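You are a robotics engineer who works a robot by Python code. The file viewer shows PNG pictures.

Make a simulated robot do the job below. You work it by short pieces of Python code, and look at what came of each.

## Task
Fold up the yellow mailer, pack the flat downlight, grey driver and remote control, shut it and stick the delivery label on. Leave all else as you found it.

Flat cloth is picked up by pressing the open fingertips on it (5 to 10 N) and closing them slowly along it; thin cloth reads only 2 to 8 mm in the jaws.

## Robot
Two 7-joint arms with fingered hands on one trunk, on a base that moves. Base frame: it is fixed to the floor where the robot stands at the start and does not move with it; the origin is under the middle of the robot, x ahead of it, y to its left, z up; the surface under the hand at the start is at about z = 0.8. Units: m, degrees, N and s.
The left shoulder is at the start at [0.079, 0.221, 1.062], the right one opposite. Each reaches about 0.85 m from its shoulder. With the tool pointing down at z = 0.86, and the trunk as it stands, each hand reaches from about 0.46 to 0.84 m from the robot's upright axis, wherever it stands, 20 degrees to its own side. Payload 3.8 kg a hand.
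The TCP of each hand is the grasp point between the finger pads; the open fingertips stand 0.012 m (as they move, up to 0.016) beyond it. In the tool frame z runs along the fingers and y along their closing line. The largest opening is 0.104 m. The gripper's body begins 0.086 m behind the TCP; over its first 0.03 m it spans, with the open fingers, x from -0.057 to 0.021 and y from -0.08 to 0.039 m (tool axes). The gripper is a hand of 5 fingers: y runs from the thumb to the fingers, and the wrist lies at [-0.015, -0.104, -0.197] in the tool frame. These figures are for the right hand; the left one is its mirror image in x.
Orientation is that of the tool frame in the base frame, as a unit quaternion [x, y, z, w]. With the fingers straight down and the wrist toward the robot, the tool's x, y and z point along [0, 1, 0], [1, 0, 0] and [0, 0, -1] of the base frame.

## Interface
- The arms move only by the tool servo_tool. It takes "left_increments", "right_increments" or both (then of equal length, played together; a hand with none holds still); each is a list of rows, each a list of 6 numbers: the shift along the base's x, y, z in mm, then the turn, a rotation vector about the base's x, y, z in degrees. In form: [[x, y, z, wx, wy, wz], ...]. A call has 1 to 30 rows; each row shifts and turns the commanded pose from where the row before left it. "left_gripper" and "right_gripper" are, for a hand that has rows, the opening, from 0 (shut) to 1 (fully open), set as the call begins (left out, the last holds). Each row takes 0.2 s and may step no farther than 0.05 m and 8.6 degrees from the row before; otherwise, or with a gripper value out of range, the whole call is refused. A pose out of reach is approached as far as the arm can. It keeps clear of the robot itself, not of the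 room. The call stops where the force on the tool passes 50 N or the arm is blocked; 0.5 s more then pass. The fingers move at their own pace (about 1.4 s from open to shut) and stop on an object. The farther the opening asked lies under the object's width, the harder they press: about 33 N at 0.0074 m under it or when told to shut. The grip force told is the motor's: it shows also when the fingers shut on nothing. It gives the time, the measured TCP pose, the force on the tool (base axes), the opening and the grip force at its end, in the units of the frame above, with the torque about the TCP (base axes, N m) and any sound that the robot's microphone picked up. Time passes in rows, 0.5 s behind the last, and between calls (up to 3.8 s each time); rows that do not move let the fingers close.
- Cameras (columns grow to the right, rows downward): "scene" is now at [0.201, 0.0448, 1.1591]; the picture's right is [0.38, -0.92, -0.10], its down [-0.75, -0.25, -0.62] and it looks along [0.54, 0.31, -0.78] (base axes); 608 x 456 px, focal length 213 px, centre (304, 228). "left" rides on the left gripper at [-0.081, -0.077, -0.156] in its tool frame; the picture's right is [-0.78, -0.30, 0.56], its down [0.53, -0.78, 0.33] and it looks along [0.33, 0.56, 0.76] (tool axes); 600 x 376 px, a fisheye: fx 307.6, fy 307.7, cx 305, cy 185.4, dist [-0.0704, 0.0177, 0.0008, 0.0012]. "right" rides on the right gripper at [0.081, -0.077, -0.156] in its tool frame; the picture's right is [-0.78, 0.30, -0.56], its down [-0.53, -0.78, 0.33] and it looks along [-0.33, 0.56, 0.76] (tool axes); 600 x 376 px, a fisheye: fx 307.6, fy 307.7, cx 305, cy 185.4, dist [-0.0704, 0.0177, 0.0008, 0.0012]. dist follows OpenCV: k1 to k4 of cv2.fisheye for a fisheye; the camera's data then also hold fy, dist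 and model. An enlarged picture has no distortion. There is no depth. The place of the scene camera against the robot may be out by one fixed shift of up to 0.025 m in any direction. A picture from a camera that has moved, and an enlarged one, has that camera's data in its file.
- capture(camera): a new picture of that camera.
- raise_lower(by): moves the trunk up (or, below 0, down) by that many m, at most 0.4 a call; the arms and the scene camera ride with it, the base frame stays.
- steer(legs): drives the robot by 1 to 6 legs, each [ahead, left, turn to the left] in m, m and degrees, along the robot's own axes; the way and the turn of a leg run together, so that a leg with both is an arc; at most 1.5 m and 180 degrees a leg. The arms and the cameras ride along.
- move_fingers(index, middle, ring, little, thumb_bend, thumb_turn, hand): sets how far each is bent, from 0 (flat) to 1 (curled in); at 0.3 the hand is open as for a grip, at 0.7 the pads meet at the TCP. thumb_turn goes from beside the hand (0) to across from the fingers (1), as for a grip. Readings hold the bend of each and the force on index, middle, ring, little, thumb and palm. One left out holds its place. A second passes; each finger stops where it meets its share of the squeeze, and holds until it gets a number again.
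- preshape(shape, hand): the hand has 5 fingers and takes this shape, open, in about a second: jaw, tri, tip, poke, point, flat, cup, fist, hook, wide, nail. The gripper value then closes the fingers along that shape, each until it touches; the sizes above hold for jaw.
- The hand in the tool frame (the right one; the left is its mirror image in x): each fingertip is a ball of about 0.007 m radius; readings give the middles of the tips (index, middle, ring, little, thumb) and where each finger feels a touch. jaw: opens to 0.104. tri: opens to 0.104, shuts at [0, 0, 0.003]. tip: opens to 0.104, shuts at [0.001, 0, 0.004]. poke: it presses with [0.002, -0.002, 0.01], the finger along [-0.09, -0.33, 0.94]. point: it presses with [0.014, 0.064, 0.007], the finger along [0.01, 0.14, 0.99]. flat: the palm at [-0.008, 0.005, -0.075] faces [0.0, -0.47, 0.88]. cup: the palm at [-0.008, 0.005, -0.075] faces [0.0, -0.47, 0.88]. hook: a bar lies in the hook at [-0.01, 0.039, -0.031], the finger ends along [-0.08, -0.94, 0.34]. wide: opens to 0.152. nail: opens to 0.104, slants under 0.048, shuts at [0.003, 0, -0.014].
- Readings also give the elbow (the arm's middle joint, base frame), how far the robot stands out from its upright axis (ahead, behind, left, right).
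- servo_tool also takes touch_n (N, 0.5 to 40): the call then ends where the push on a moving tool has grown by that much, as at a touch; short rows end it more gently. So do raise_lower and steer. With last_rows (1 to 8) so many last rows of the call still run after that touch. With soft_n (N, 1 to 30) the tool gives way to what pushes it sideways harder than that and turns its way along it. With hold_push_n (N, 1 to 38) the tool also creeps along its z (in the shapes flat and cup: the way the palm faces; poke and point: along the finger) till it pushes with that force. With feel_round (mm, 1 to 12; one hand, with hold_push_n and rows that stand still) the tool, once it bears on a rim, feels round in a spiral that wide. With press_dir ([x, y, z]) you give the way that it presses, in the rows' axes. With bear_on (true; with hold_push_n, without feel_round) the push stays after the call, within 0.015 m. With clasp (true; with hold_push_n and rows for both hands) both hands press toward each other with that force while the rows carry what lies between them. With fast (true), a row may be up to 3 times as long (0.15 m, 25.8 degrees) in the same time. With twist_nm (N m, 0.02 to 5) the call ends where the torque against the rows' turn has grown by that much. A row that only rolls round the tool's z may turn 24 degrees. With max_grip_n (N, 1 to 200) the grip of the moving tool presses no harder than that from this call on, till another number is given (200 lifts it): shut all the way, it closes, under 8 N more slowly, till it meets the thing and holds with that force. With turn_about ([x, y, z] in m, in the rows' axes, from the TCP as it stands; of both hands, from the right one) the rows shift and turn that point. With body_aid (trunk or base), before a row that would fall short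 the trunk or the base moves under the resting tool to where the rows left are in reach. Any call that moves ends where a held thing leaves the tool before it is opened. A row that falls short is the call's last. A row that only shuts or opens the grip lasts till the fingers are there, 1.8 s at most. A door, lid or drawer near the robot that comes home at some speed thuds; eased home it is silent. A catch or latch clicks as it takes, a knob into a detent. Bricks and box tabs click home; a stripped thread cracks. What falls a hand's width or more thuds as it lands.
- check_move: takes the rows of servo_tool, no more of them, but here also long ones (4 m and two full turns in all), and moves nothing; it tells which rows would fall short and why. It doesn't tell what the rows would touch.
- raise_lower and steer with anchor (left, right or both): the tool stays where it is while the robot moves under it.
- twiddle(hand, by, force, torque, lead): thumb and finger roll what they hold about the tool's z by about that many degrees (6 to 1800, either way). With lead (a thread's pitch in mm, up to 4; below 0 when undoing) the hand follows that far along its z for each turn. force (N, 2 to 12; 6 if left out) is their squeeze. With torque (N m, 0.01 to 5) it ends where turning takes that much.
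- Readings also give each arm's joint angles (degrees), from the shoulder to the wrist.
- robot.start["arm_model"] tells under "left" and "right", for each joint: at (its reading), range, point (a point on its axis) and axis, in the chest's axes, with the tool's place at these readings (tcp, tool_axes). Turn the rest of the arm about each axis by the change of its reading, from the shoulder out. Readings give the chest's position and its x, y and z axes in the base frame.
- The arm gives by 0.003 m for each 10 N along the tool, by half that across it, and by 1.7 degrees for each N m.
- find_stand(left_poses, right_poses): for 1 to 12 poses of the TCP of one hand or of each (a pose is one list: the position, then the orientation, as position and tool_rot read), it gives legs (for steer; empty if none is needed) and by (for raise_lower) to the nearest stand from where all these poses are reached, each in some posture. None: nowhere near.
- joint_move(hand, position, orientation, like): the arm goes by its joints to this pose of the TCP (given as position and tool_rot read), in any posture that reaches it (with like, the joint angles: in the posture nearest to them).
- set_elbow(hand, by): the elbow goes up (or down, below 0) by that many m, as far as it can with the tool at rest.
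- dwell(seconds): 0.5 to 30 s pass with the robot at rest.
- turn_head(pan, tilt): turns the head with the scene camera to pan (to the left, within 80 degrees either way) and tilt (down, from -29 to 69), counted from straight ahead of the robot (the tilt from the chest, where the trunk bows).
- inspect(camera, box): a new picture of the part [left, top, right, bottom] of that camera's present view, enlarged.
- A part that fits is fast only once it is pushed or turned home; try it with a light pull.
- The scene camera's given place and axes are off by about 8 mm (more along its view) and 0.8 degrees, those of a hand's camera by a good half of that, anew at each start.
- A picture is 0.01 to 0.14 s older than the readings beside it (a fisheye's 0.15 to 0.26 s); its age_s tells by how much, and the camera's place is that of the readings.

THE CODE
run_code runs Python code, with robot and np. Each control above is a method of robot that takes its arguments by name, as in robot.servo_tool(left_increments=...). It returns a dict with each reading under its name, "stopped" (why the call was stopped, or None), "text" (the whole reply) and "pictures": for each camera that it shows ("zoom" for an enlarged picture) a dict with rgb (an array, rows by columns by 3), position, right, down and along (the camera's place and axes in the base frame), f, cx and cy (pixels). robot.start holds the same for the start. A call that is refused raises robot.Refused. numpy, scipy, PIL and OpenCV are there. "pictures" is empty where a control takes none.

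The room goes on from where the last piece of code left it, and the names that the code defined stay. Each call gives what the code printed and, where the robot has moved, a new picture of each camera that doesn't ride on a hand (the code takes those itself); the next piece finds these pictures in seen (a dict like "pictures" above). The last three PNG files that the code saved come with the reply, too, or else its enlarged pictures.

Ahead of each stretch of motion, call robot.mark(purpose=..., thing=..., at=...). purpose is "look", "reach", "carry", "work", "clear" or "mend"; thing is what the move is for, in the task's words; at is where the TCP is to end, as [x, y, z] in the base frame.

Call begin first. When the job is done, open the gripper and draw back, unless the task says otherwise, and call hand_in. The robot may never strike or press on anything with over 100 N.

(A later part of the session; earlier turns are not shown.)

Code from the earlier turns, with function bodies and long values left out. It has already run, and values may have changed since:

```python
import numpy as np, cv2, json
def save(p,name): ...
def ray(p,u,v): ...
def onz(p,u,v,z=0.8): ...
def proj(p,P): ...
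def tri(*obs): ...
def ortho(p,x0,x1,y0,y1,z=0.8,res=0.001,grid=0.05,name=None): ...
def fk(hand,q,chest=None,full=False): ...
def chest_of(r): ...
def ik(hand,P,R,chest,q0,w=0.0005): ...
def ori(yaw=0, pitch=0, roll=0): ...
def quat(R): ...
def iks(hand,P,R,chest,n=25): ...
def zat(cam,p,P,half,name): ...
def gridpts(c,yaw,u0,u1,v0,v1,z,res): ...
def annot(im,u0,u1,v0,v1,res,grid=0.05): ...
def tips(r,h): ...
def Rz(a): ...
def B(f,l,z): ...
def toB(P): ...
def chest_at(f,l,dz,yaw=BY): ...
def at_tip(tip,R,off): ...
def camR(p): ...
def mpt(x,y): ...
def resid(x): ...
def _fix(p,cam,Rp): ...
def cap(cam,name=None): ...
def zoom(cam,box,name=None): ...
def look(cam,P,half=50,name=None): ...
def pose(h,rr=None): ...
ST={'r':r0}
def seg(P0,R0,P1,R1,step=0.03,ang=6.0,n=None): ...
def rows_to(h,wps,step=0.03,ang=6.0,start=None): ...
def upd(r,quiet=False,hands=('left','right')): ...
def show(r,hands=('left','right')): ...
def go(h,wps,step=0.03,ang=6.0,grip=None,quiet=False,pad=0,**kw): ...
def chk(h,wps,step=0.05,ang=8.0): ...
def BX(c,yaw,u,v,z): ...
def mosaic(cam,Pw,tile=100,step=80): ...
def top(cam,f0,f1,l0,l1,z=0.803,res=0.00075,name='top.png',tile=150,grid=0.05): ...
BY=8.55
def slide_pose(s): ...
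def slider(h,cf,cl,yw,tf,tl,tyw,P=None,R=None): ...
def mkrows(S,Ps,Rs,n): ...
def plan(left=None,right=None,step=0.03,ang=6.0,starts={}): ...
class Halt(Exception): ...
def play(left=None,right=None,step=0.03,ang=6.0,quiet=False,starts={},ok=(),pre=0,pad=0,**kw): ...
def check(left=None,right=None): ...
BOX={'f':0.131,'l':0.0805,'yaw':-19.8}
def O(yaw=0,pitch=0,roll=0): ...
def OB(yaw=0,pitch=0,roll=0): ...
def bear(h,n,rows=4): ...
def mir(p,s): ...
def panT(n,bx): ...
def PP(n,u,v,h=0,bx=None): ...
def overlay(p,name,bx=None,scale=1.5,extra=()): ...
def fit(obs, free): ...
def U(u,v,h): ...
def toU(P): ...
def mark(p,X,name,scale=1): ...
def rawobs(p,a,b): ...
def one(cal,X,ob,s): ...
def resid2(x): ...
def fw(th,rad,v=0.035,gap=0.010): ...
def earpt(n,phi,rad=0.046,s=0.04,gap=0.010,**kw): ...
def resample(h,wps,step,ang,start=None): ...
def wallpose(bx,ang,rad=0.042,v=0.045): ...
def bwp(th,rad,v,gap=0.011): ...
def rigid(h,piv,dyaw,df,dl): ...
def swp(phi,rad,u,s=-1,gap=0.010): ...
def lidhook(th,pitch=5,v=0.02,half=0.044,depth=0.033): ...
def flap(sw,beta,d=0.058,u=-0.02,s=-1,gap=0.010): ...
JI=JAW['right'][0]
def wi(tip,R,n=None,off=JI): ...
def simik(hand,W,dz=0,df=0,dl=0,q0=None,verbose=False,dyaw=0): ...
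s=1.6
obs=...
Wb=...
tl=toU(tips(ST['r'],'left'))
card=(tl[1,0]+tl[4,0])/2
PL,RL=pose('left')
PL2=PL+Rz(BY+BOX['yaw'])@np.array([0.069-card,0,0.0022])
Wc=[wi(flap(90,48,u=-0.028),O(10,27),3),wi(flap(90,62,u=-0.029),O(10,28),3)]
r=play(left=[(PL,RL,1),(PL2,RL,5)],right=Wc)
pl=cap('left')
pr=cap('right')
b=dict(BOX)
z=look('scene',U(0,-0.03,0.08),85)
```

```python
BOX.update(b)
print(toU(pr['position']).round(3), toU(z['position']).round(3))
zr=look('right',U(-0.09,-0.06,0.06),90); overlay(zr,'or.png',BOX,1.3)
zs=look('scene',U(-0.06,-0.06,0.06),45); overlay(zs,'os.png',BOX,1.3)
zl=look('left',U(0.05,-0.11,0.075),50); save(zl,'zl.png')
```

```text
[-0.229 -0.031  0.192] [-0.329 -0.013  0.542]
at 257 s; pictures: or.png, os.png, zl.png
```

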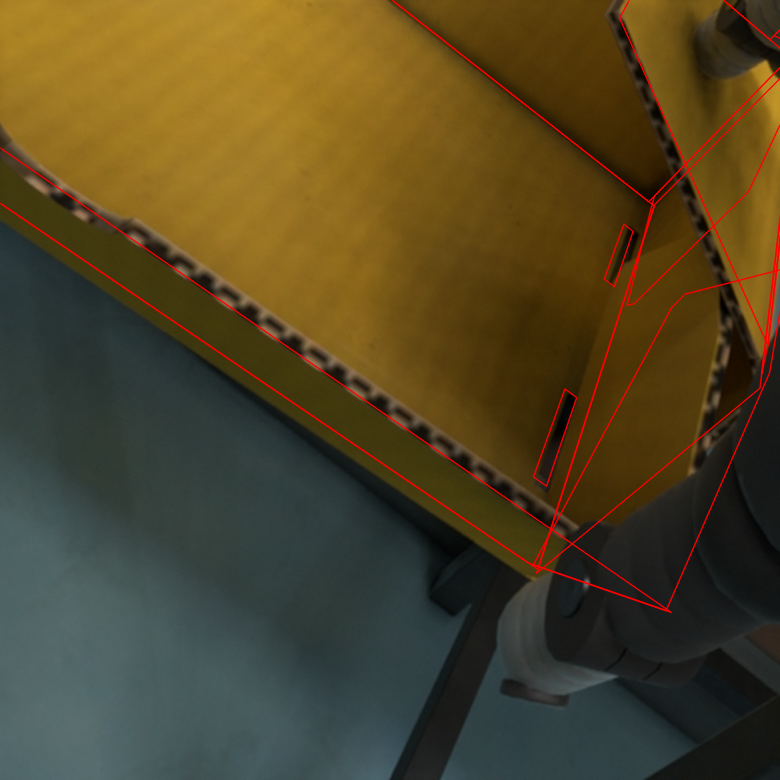

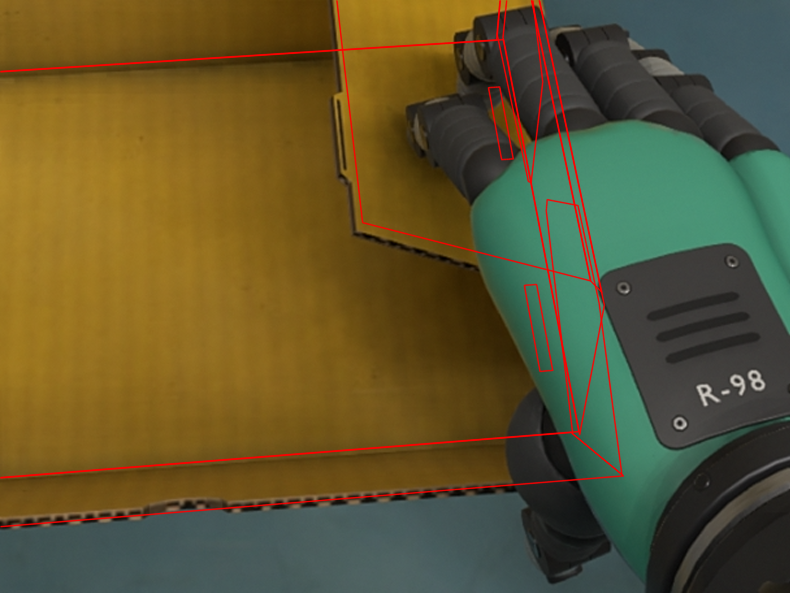

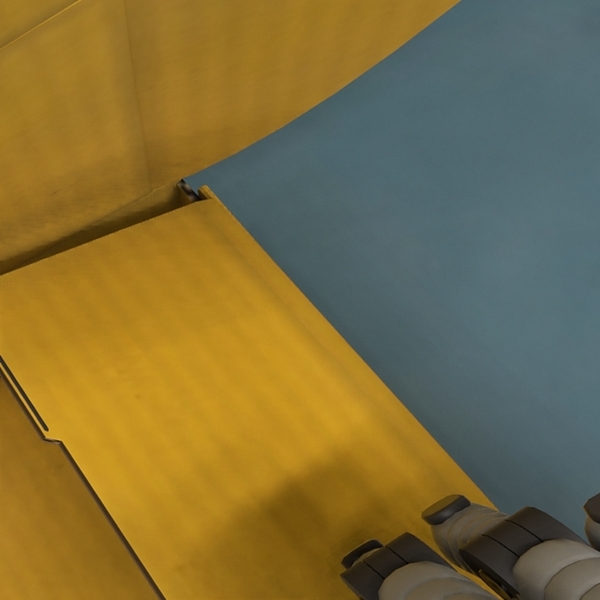

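```python
I65=np.array([0.006,0.0415,0.004]); T65=np.array([0,-0.0405,0.0037])
R1=O(10,27,-3); R2=O(10,20,-8)
W=[(at_tip(U(-0.087,-0.075,0.055),R1,T65),R1,4),(at_tip(U(-0.085,-0.068,0.052),R2,T65),R2,3)]
for w in W: print(toU(w[0]+w[1]@I65).round(3))
robot.mark(purpose='work',thing='yellow mailer: front wall upright, right flap down over the ears',at=W[-1][0].tolist())
r=play(right=W,right_gripper=0.65); show(r,('left',))
print(toU(tips(r,'right')).round(3))
pl=cap('left'); pr=cap('right')
b=dict(BOX); b.update(swR=91,stR=70,iwR=25,feR=90,beR=90,fw=89)
overlay(pl,'ol.png',b,1.6); overlay(pr,'or.png',b,1.6)
z=look('scene',U(0,-0.03,0.08),85); overlay(z,'os.png',b,1.6)
```

```text
[-0.016 -0.054  0.092]
[-0.011 -0.045  0.079]
t 259.2 stopped: stopped in row 7 (right hand): the held thing left the tool; the commanded pose is now the measured one
  right B [-0.0193  0.0681  0.8736] z [ 0.36 -0.04 -0.93] y [0.9  0.29 0.33] F [-0.9 -0.3  0.8] w 0.0633 ff [1.0, 0.0, 0.0, 0.1, 0.1, 0.1] q [34, 36, -75, 123, -15, -74, 64]
  > right joints allow a turn about the tool's z of: [90.0, -270.0]
  > stopped in row 7 (right hand): the held thing left the tool; the commanded pose is now the measured one
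t 259.2 stopped: stopped in row 7 (right hand): the held thing left the tool; the commanded pose is now the measured one
  left B [0.0915 0.1556 1.046 ] z [ 0.05  0.   -1.  ] y [1.   0.04 0.05] F [ 0.5 -0.3  2.2] w 0.0049 ff [15.9, 1.0, 2.0, 0.0, 17.7, 0.1] q [48, 20, -39, 112, 17, -103, 46]
  right B [-0.0193  0.0681  0.8736] z [ 0.36 -0.04 -0.93] y [0.9  0.29 0.33] F [-0.9 -0.3  0.8] w 0.0633 ff [1.0, 0.0, 0.0, 0.1, 0.1, 0.1] q [34, 36, -75, 123, -15, -74, 64]
  > right joints allow a turn about the tool's z of: [90.0, -270.0]
  > stopped in row 7 (right hand): the held thing left the tool; the commanded pose is now the measured one
Traceback (most recent call last):
  File "code108", line 7, in <module>
    r=play(right=W,right_gripper=0.65); show(r,('left',))
  File "code33", line 26, in play
    show(r); raise Halt(r['stopped'])
             ^^^^^^^^^^^^^^^^^^^^^^^^
Halt: stopped in row 7 (right hand): the held thing left the tool; the commanded pose is now the measured one
at 259 s; pictures: scene
```

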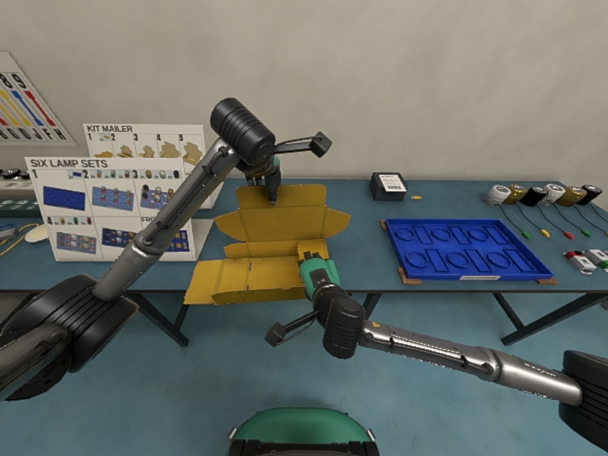

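```python
r=ST['r']; print(toU(tips(r,'right')).round(3))
pl=cap('left'); pr=cap('right')
b=dict(BOX); b.update(swR=91,stR=70,iwR=25,feR=90,beR=90,fw=89)
overlay(pl,'ol.png',b,1.6); overlay(pr,'or.png',b,1.6)
z=look('scene',U(0,-0.03,0.08),85); overlay(z,'os.png',b,1.6)
```

```text
[[-0.013 -0.043  0.08 ]
 [-0.006 -0.061  0.083]
 [-0.011 -0.078  0.088]
 [-0.012 -0.09   0.102]
 [-0.087 -0.068  0.055]]
at 259 s; pictures: ol.png, or.png, os.png
```

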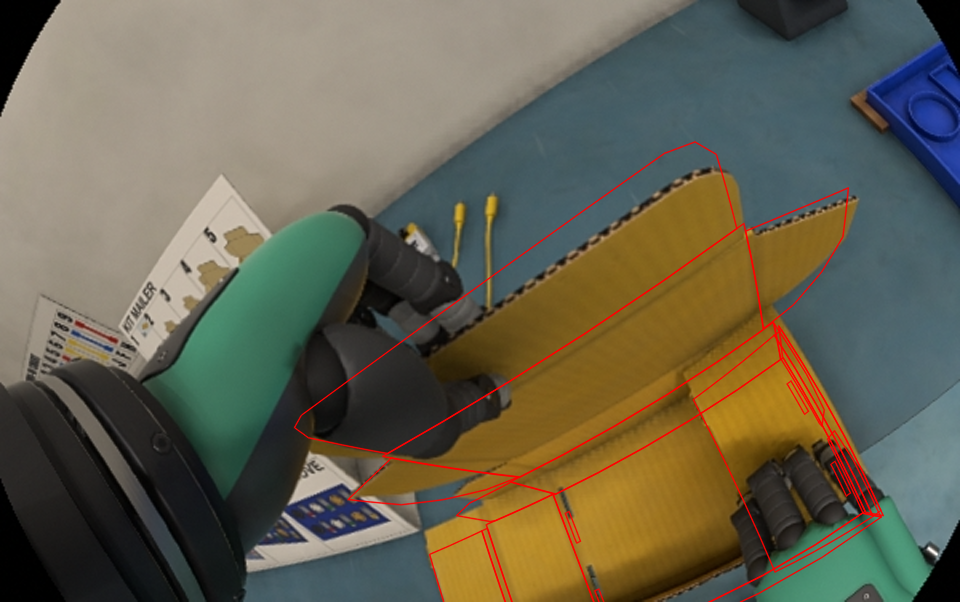

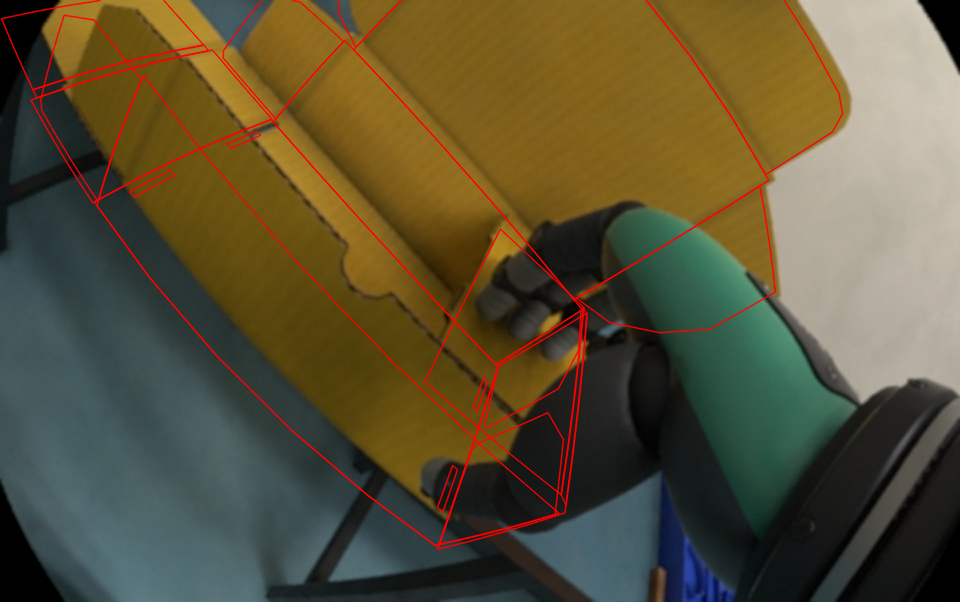

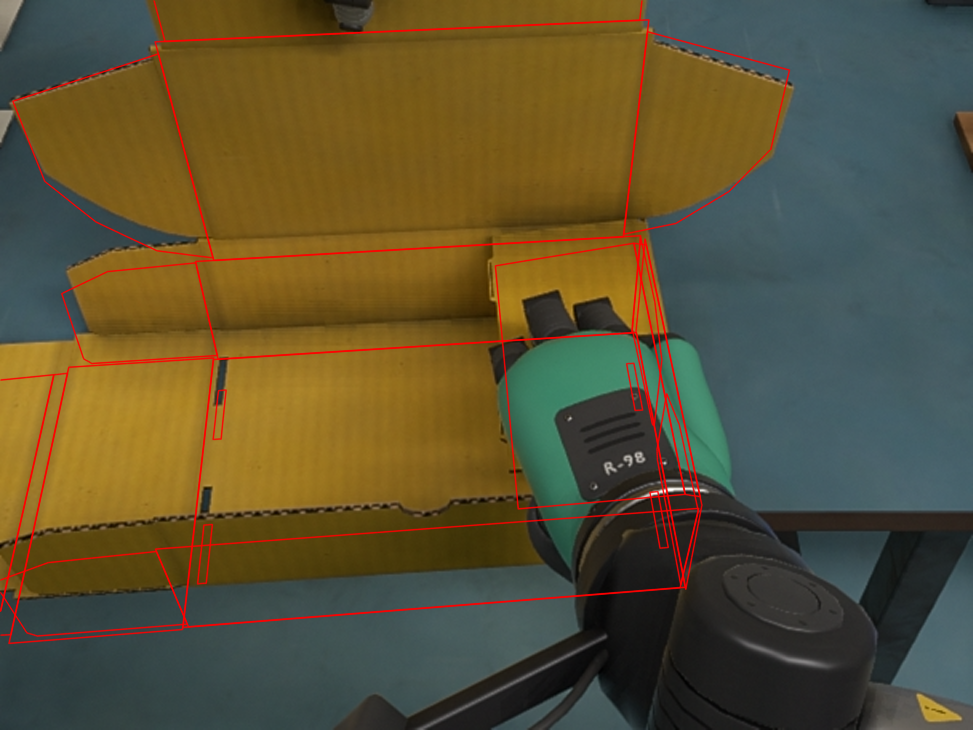

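```python
BOX.update(b); s=1.6
obs=[(z,'base',0.039,0.109,221/s,382/s),(z,'base',-0.024,0.109,207/s,488/s),(z,'bw',0.148,-0.113,645/s,219/s),(z,'bw',0.148,0.113,200/s,238/s),(z,'fw',-0.149,0.011,399/s,507/s),(z,'fw',-0.149,-0.011,450/s,503/s),
(z,'iwR',0.068,-0.27,492/s,237/s),(z,'dfR',0.263,-0.17,793/s,87/s),(z,'dfL',0.263,0.17,12/s,104/s),(z,'lid',0.2927,-0.104,650/s,30/s),
(pl,'base',0.039,0.109,566/s,502/s),(pl,'base',-0.039,0.109,592/s,578/s),(pl,'iwR',0.068,-0.27,683/s,367/s),(pl,'dfR',0.263,-0.17,858/s,198/s),
(pr,'fw',-0.149,0.011,343/s,242/s),(pr,'fw',-0.149,-0.011,392/s,293/s),(pr,'iwR',0.068,-0.27,508/s,216/s)]
fit(obs,['f','l','yaw','stR','fw','bw','lid','dfR'])
overlay(pl,'ol.png',BOX,1.6); overlay(pr,'or.png',BOX,1.6); overlay(z,'os.png',BOX,1.6)
print(toU(tips(r,'right')).round(3)); print(toU(tips(r,'left')).round(3))
```

```text
{'f': 0.0483, 'l': 0.1326, 'yaw': 3.1, 'stR': 69.3, 'fw': 85.1, 'bw': 91.7, 'lid': 7.5, 'dfR': 5.5} res mm [3.1 3.4 3.1 0.2 4.6 4.1 1.7 1.1 2.2 1.9 2.3 3.2 5.  0.9 6.2 6.2 0.3]
[[-0.033 -0.044  0.08 ]
 [-0.025 -0.062  0.083]
 [-0.029 -0.079  0.088]
 [-0.03  -0.091  0.102]
 [-0.106 -0.07   0.055]]
[[0.053 0.013 0.24 ]
 [0.055 0.031 0.242]
 [0.052 0.048 0.245]
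 [0.053 0.062 0.256]
 [0.04  0.02  0.24 ]]
at 259 s; pictures: ol.png, or.png, os.png
```

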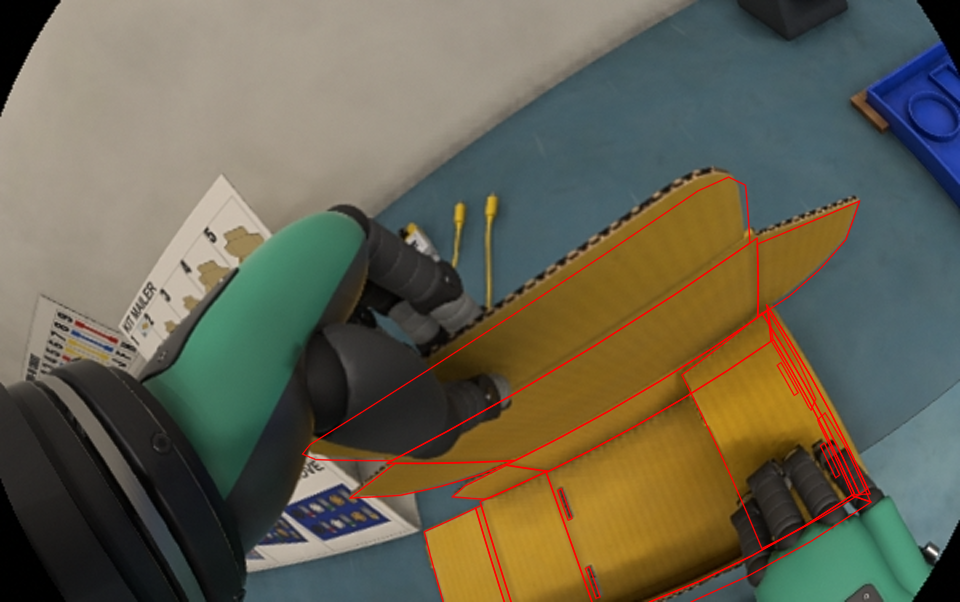

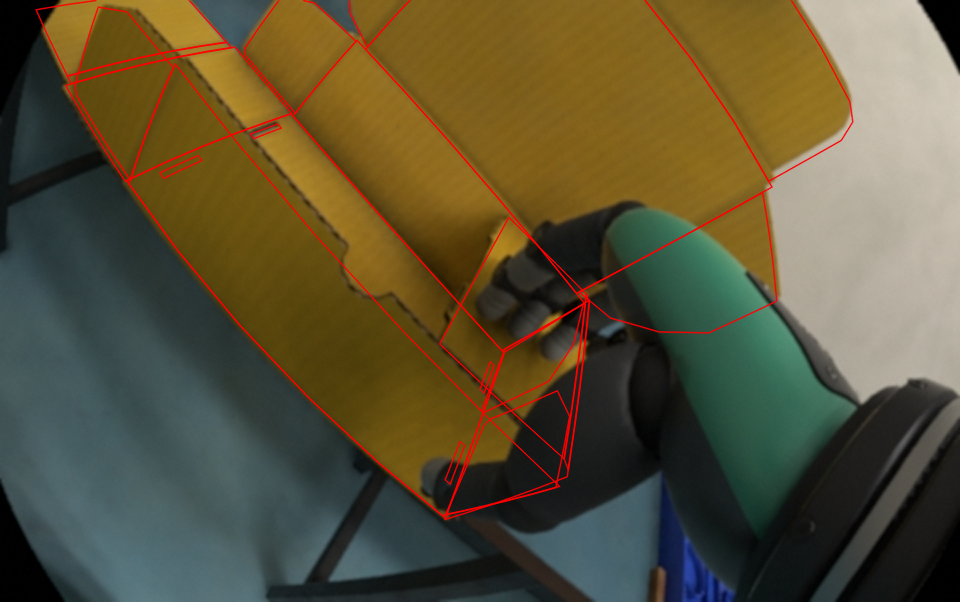

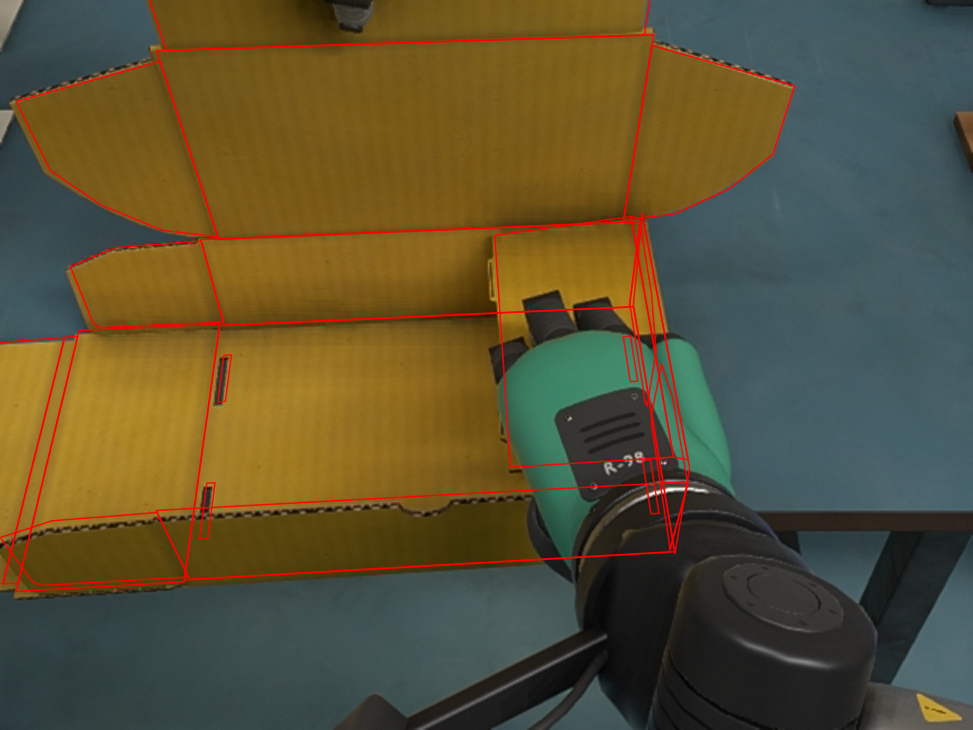

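```python
for a,b_ in (((399,507),(343,242)),((450,503),(392,293))):
    X,e=tri((z,a[0]/s,a[1]/s),(pr,b_[0]/s,b_[1]/s)); print(toU(X).round(4),e)
X,e=tri((z,492/s,237/s),(pr,508/s,216/s),(pl,683/s,367/s)); print(toU(X).round(4),e)
zr=look('right',U(-0.07,-0.07,0.075),60,'zr.png')
zl=look('left',U(0.05,-0.10,0.075),50,'zl.png')
```

```text
[-0.0958  0.0113  0.0939] [0.0017, 0.0017]
[-0.0942 -0.0095  0.0928] [0.0017, 0.0017]
[ 0.0727 -0.038   0.069 ] [0.003, 0.0015, 0.0027]
at 259 s; pictures: zr.png, zl.png
```

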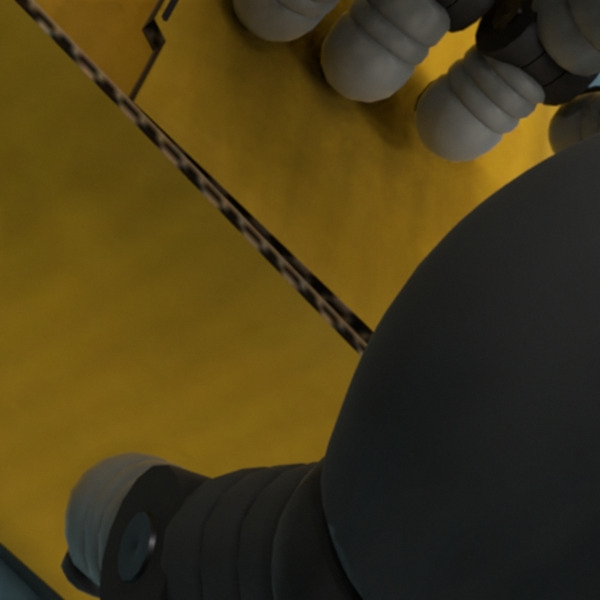

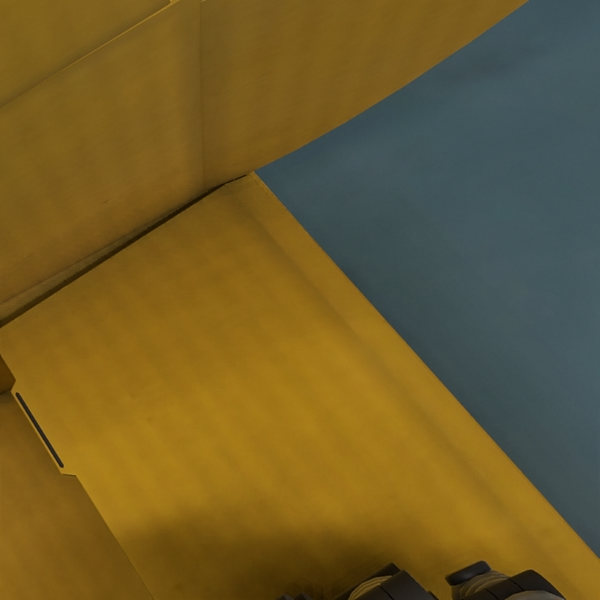

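```python
za=look('scene',U(-0.04,0.10,0.04),45,'za.png')
zb=look('right',U(-0.07,0.08,0.05),110,'zb.png')
zc=look('left',U(-0.02,0.08,0.03),80,'zc.png')
```

```text
at 259 s; pictures: za.png, zb.png, zc.png
```

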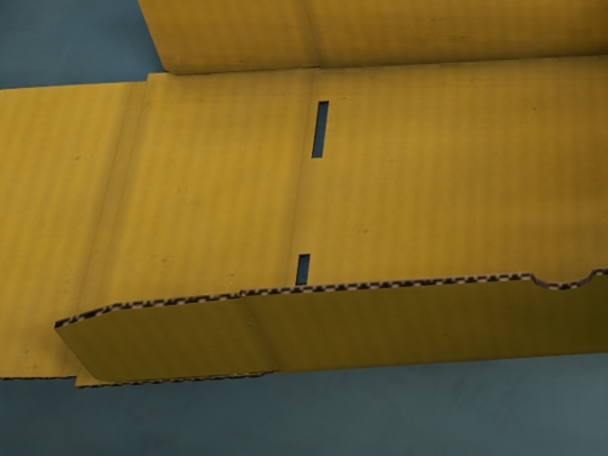

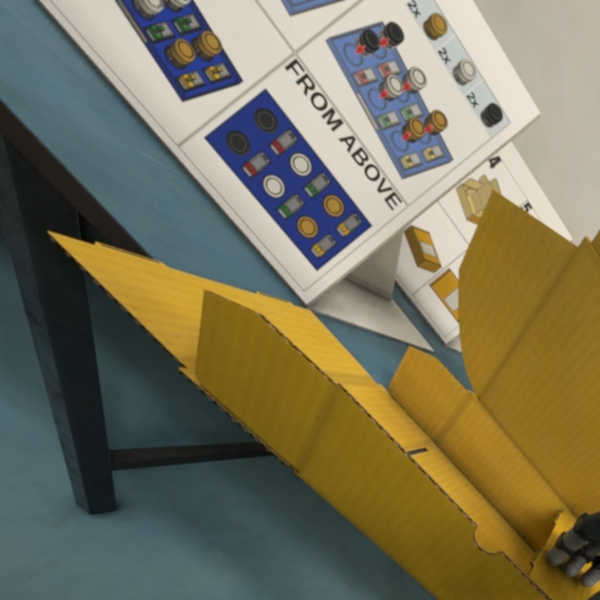

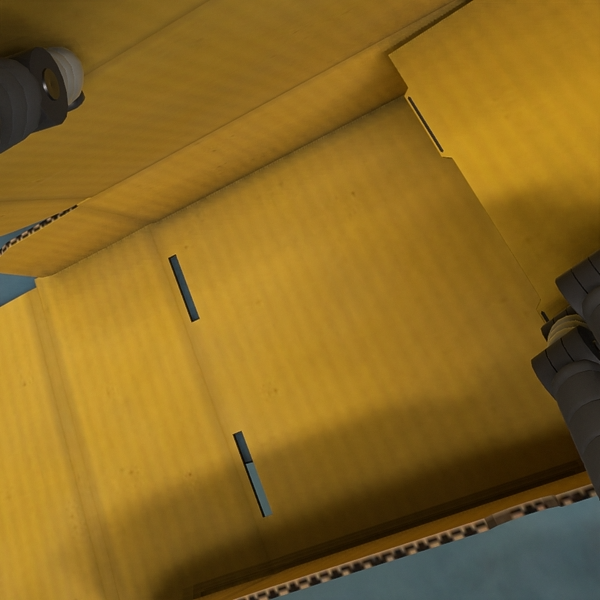

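```python
obs=[(za,'base',0.039,0.109,320,129),(za,'base',-0.024,0.109,304,254),(za,'fw',-0.149,0.113,241,293),(za,'fw',-0.149,0.011,532,276),(za,'swL',0.0755,0.192,148,73),(za,'swL',-0.0755,0.192,77,386),
(zb,'iwL',-0.068,0.27,49,232),(zb,'swL',-0.0755,0.192,180,368),(zb,'feL',-0.131,0.1825,205,291),(zb,'fw',-0.149,0.113,339,383),(zb,'fw',-0.149,0.011,476,524),(zb,'beL',0.131,0.1825,409,348),(zb,'dfL',0.263,0.17,494,192),(zb,'bw',0.148,0.113,473,392),
(zc,'base',0.039,0.109,184,288),(zc,'base',-0.039,0.109,252,474),(zc,'swL',0.0755,0.192,35,279),(zc,'iwR',0.068,-0.27,389,54),(zc,'fw',-0.149,0.011,487,522),(zc,'fw',-0.149,-0.011,557,497),
(z,'bw',0.148,-0.113,645/s,219/s),(z,'iwR',0.068,-0.27,492/s,237/s),(z,'dfR',0.263,-0.17,793/s,87/s),(z,'dfL',0.263,0.17,12/s,104/s),(pl,'dfR',0.263,-0.17,858/s,198/s)]
fit(obs,['f','l','yaw','tu','tv','dz','stR','fw','bw','lid','dfR'])
for a,b_,c in (((532,276),(476,524),(487,522)),):
    X,e=tri((za,*a),(zb,*b_),(zc,*c)); print(toU(X).round(4),e)
print(toU(tips(r,'right')).round(3))
```

```text
{'f': 0.048, 'l': 0.1327, 'yaw': 3.5, 'tu': 0.6, 'tv': -0.1, 'dz': -0.0008, 'stR': 69.6, 'fw': 89.8, 'bw': 90.9, 'lid': 8.9, 'dfR': 4.3} res mm [1.7 1.8 7.8 7.6 1.3 1.4 2.7 0.7 0.9 3.1 4.6 2.1 1.  3.4 2.4 1.9 3.9 2.1 4.8 5.3 3.7 0.7 0.6 1.  1. ]
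[-0.0734  0.0115  0.0709] [0.0072, 0.0056, 0.0036]
[[-0.033 -0.044  0.08 ]
 [-0.026 -0.062  0.083]
 [-0.03  -0.079  0.088]
 [-0.031 -0.091  0.102]
 [-0.107 -0.069  0.055]]
at 259 s; pictures: none, as the robot has not moved
```

```python
r=upd(robot.dwell(seconds=0.5))
pl=cap('left'); pr=cap('right')
overlay(pl,'ol.png',BOX,1.6); overlay(pr,'or.png',BOX,1.6)
z=look('scene',U(0,-0.03,0.08),85); overlay(z,'os.png',BOX,1.6)
```

```text
t 259.8 stopped: None
  left B [0.0914 0.1556 1.046 ] z [ 0.05  0.   -1.  ] y [1.   0.04 0.05] F [1.2 0.6 1.7] w 0.0042 ff [16.2, 1.8, 1.6, 0.1, 18.1, 0.1] q [48, 20, -39, 112, 17, -104, 46]
  right B [-0.0194  0.0681  0.8737] z [ 0.36 -0.04 -0.93] y [0.9  0.28 0.34] F [ 0.2 -0.3  1.8] w 0.0662 ff [0.3, 0.9, 0.1, 0.0, 0.0, 0.0] q [34, 36, -75, 123, -15, -74, 64]
at 260 s; pictures: scene, ol.png, or.png, os.png
```

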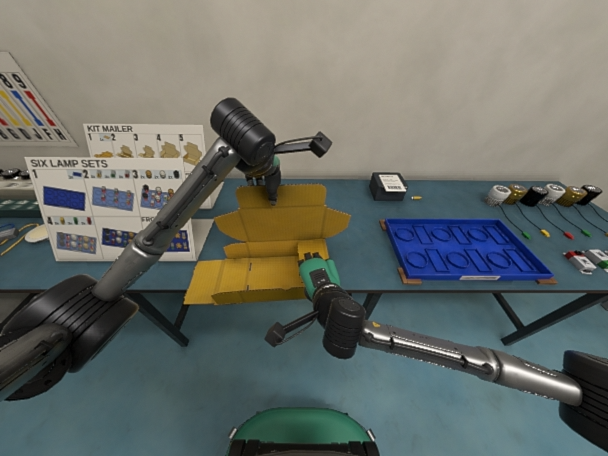

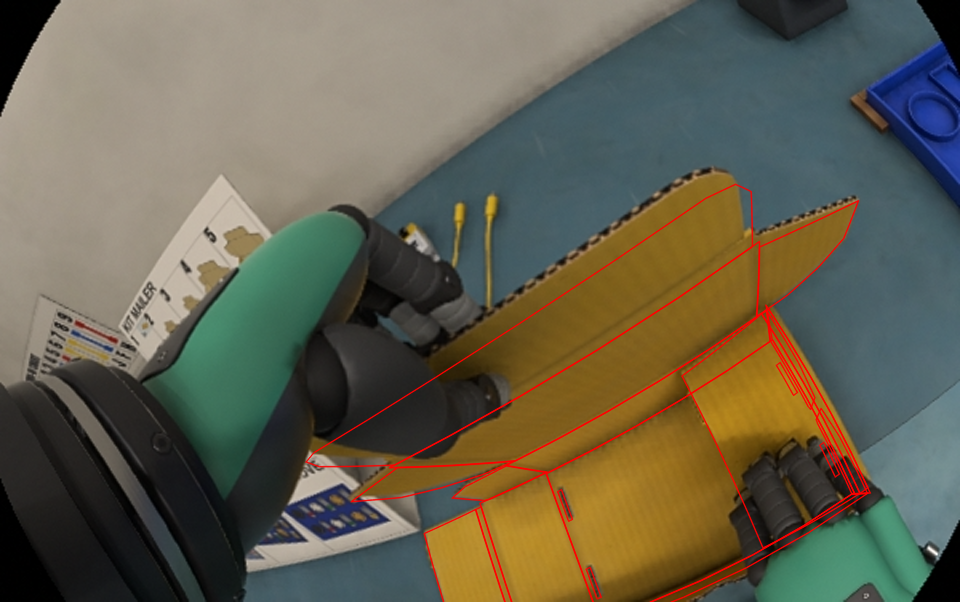

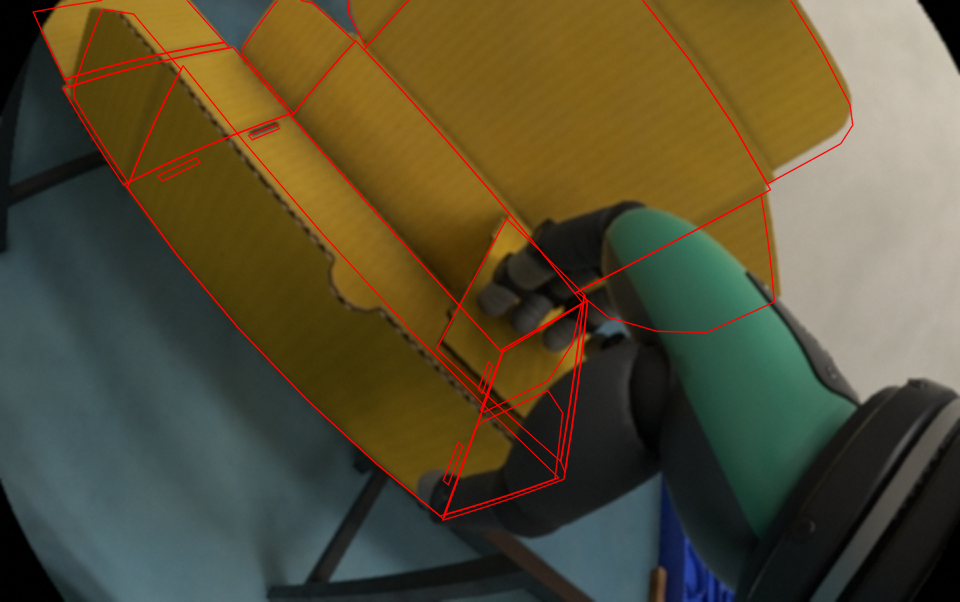

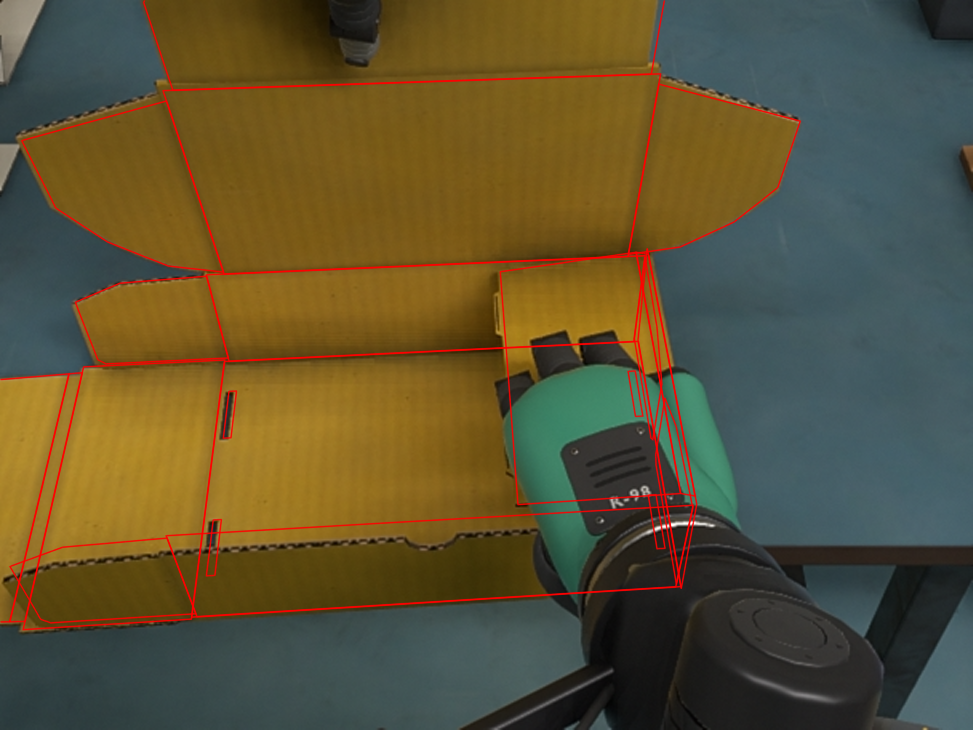

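```python
BOX.update(fw=80,tu=0,tv=0,dz=0)
M65=np.array([-0.011,0.042,0.0045])
def wm(p,R,n=None,off=M65): return wi(U(*p),R,n,off)
W=[wm((-0.020,-0.061,0.083),O(18,3,-6)),wm((-0.010,-0.059,0.083),O(40,-6,-4)),wm((0.0,-0.056,0.082),O(68,-4,-2)),wm((0.006,-0.054,0.081),O(86,6,0)),wm((0.007,-0.054,0.079),O(90,15,0))]
for w in W: print('thumb',toU(w[0]+w[1]@T65).round(3),'idx',toU(w[0]+w[1]@I65).round(3))
PL,RL=pose('left'); PL2=PL+Rz(BY+BOX['yaw'])@np.array([0.012,0,0.0003])
check(left=[(PL2,RL)],right=W)
simik('right',[pose('right')]+W+[(U(-0.004,-0.113,0.03),O(90,0))],verbose=True);
```

```text
thumb [-0.102 -0.076  0.078] idx [-0.026 -0.045  0.082]
thumb [-0.08  -0.103  0.092] idx [-0.021 -0.046  0.082]
thumb [-0.041 -0.128  0.088] idx [-0.016 -0.05   0.082]
thumb [-0.011 -0.135  0.073] idx [-0.011 -0.053  0.081]
thumb [-0.004 -0.134  0.058] idx [-0.01  -0.055  0.079]
every row is in reach
[[ 34  36 -75 123 -15 -74  64   0   0]
 [ 42  34 -68 120  15 -78  49   0   0]
 [ 48  36 -64 112  42 -71  21   0   0]
 [ 50  36 -59 100  67 -65 -22   0   0]
 [ 47  32 -52  85  87 -69 -57   0   0]
 [ 44  30 -47  78  95 -70 -71   0   0]
 [ 48  28 -55  77  83 -71 -64   0   0]]
at 260 s; pictures: scene
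```

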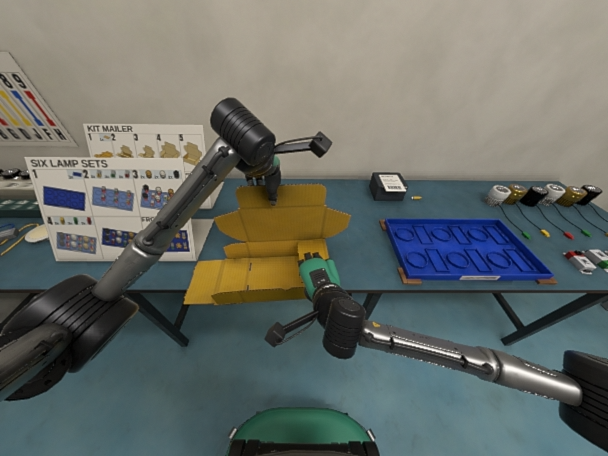

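```python
W=[wm((-0.020,-0.061,0.083),O(18,3,-6)),wm((-0.010,-0.059,0.083),O(40,-6,-4)),wm((0.0,-0.056,0.082),O(68,-4,-3)),wm((0.005,-0.054,0.081),O(85,6,-3)),wm((0.006,-0.054,0.079),O(88,15,-3))]
PL2=PL+Rz(BY+BOX['yaw'])@np.array([0.011,0,0.0008])
robot.mark(purpose='work',thing='yellow mailer: take the right wall between thumb and fingers',at=W[-1][0].tolist())
r=play(left=[(PL2,RL,4),(PL2,RL,11)],right=W,ang=7.5)
print(toU(tips(r,'right')).round(3))
pl=cap('left'); pr=cap('right')
b=dict(BOX); b.update(bw=89,lid=7,stR=73)
overlay(pl,'ol.png',b,1.6); overlay(pr,'or.png',b,1.6)
z=look('scene',U(0,-0.03,0.08),85); overlay(z,'os.png',b,1.6)
```

```text
t 263.3 stopped: None
  left B [0.1027 0.1553 1.0486] z [ 0.05  0.   -1.  ] y [1.   0.04 0.05] F [ 0.3 -0.6  3.9] w 0.0048 ff [15.6, 2.2, 1.4, 0.3, 18.7, 0.0] q [49, 19, -39, 109, 17, -102, 45]
  right B [0.0475 0.0375 0.8743] z [ 0.04  0.26 -0.96] y [-0.04  0.96  0.26] F [-0.4  0.4  2.1] w 0.0657 ff [0.3, 1.4, 0.1, 0.0, 0.0, 0.0] q [48, 35, -56, 83, 101, -61, -71]
  > left joints allow a turn about the tool's z of: [200.0, -130.0]
  > right joints allow a turn about the tool's z of: [210.0, -120.0]
[[-0.011 -0.055  0.077]
 [ 0.006 -0.055  0.079]
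 [ 0.022 -0.056  0.083]
 [ 0.035 -0.062  0.095]
 [-0.007 -0.134  0.058]]
at 263 s; pictures: scene, ol.png, or.png, os.png
```

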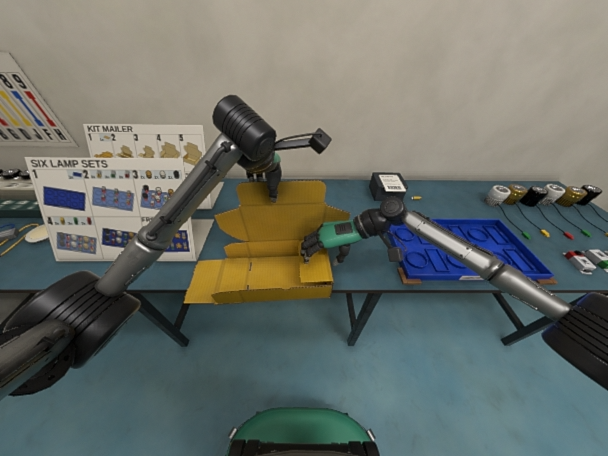

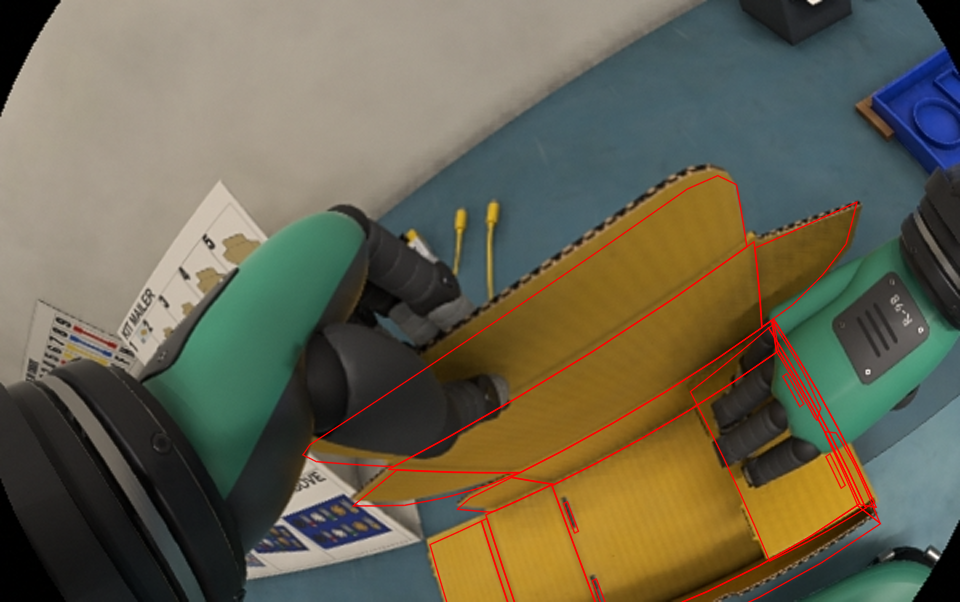

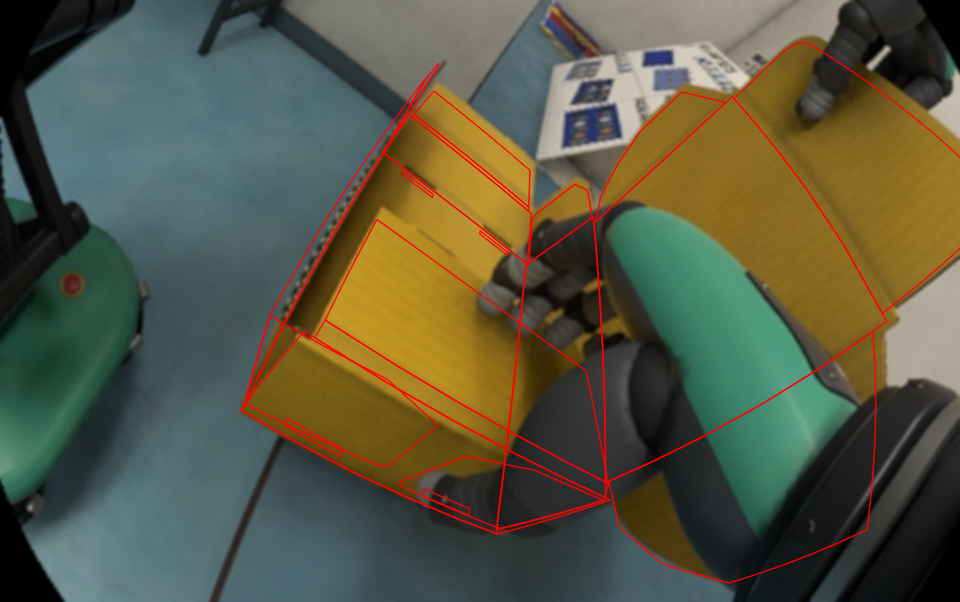

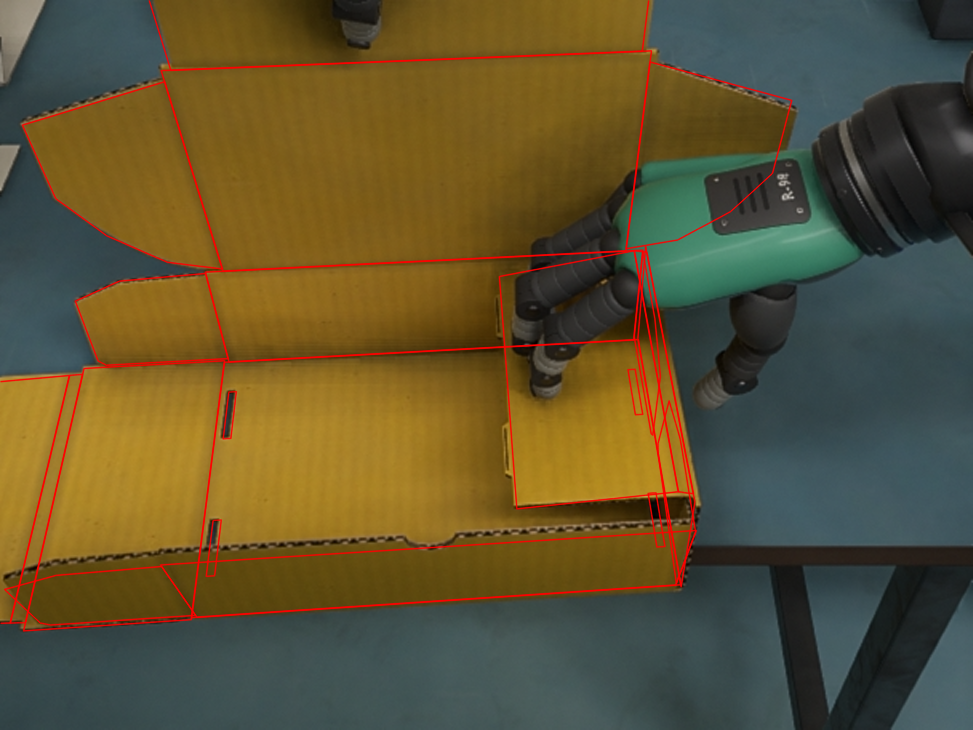

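```python
BOX.update(b); BOX['fw']=83
W=[(U(-0.005,-0.1035,0.060),O(88,12,-2),3),(U(-0.005,-0.104,0.036),O(89,2,0),4)]
robot.mark(purpose='work',thing='yellow mailer: fold the right inner wall down',at=U(-0.005,-0.113,0.03).tolist())
r=play(right=W,right_gripper=0.3,max_grip_n=22,ok=('held thing',)); show(r,('left',))
print(toU(tips(r,'right')).round(3))
pl=cap('left'); pr=cap('right')
b=dict(BOX); b.update(stR=90,iwR=65,fw=87)
overlay(pl,'ol.png',b,1.6); overlay(pr,'or.png',b,1.6)
z=look('scene',U(0,-0.06,0.05),55); save(z,'os.png')
```

```text
t 265.1 stopped: None
  right B [0.0491 0.0275 0.8421] z [-0.    0.03 -1.  ] y [-0.04  1.    0.03] F [-0.  -1.4  2.9] w 0.0311 ff [2.3, 0.1, 0.2, 0.0, 3.0, 0.0] q [53, 32, -63, 79, 90, -65, -62]
  > right joints allow a turn about the tool's z of: [160.0, -110.0]
t 265.1 stopped: None
  left B [0.1026 0.1553 1.0486] z [ 0.05  0.   -1.  ] y [1.   0.04 0.05] F [ 0.9 -0.4  3.6] w 0.0048 ff [16.0, 1.8, 1.0, 0.4, 18.5, 0.0] q [49, 19, -39, 109, 17, -102, 45]
  > right joints allow a turn about the tool's z of: [160.0, -110.0]
[[-0.011 -0.084  0.036]
 [ 0.006 -0.083  0.037]
 [ 0.023 -0.085  0.039]
 [ 0.038 -0.086  0.052]
 [-0.006 -0.124  0.036]]
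at 265 s; pictures: scene, ol.png, or.png, os.png
```

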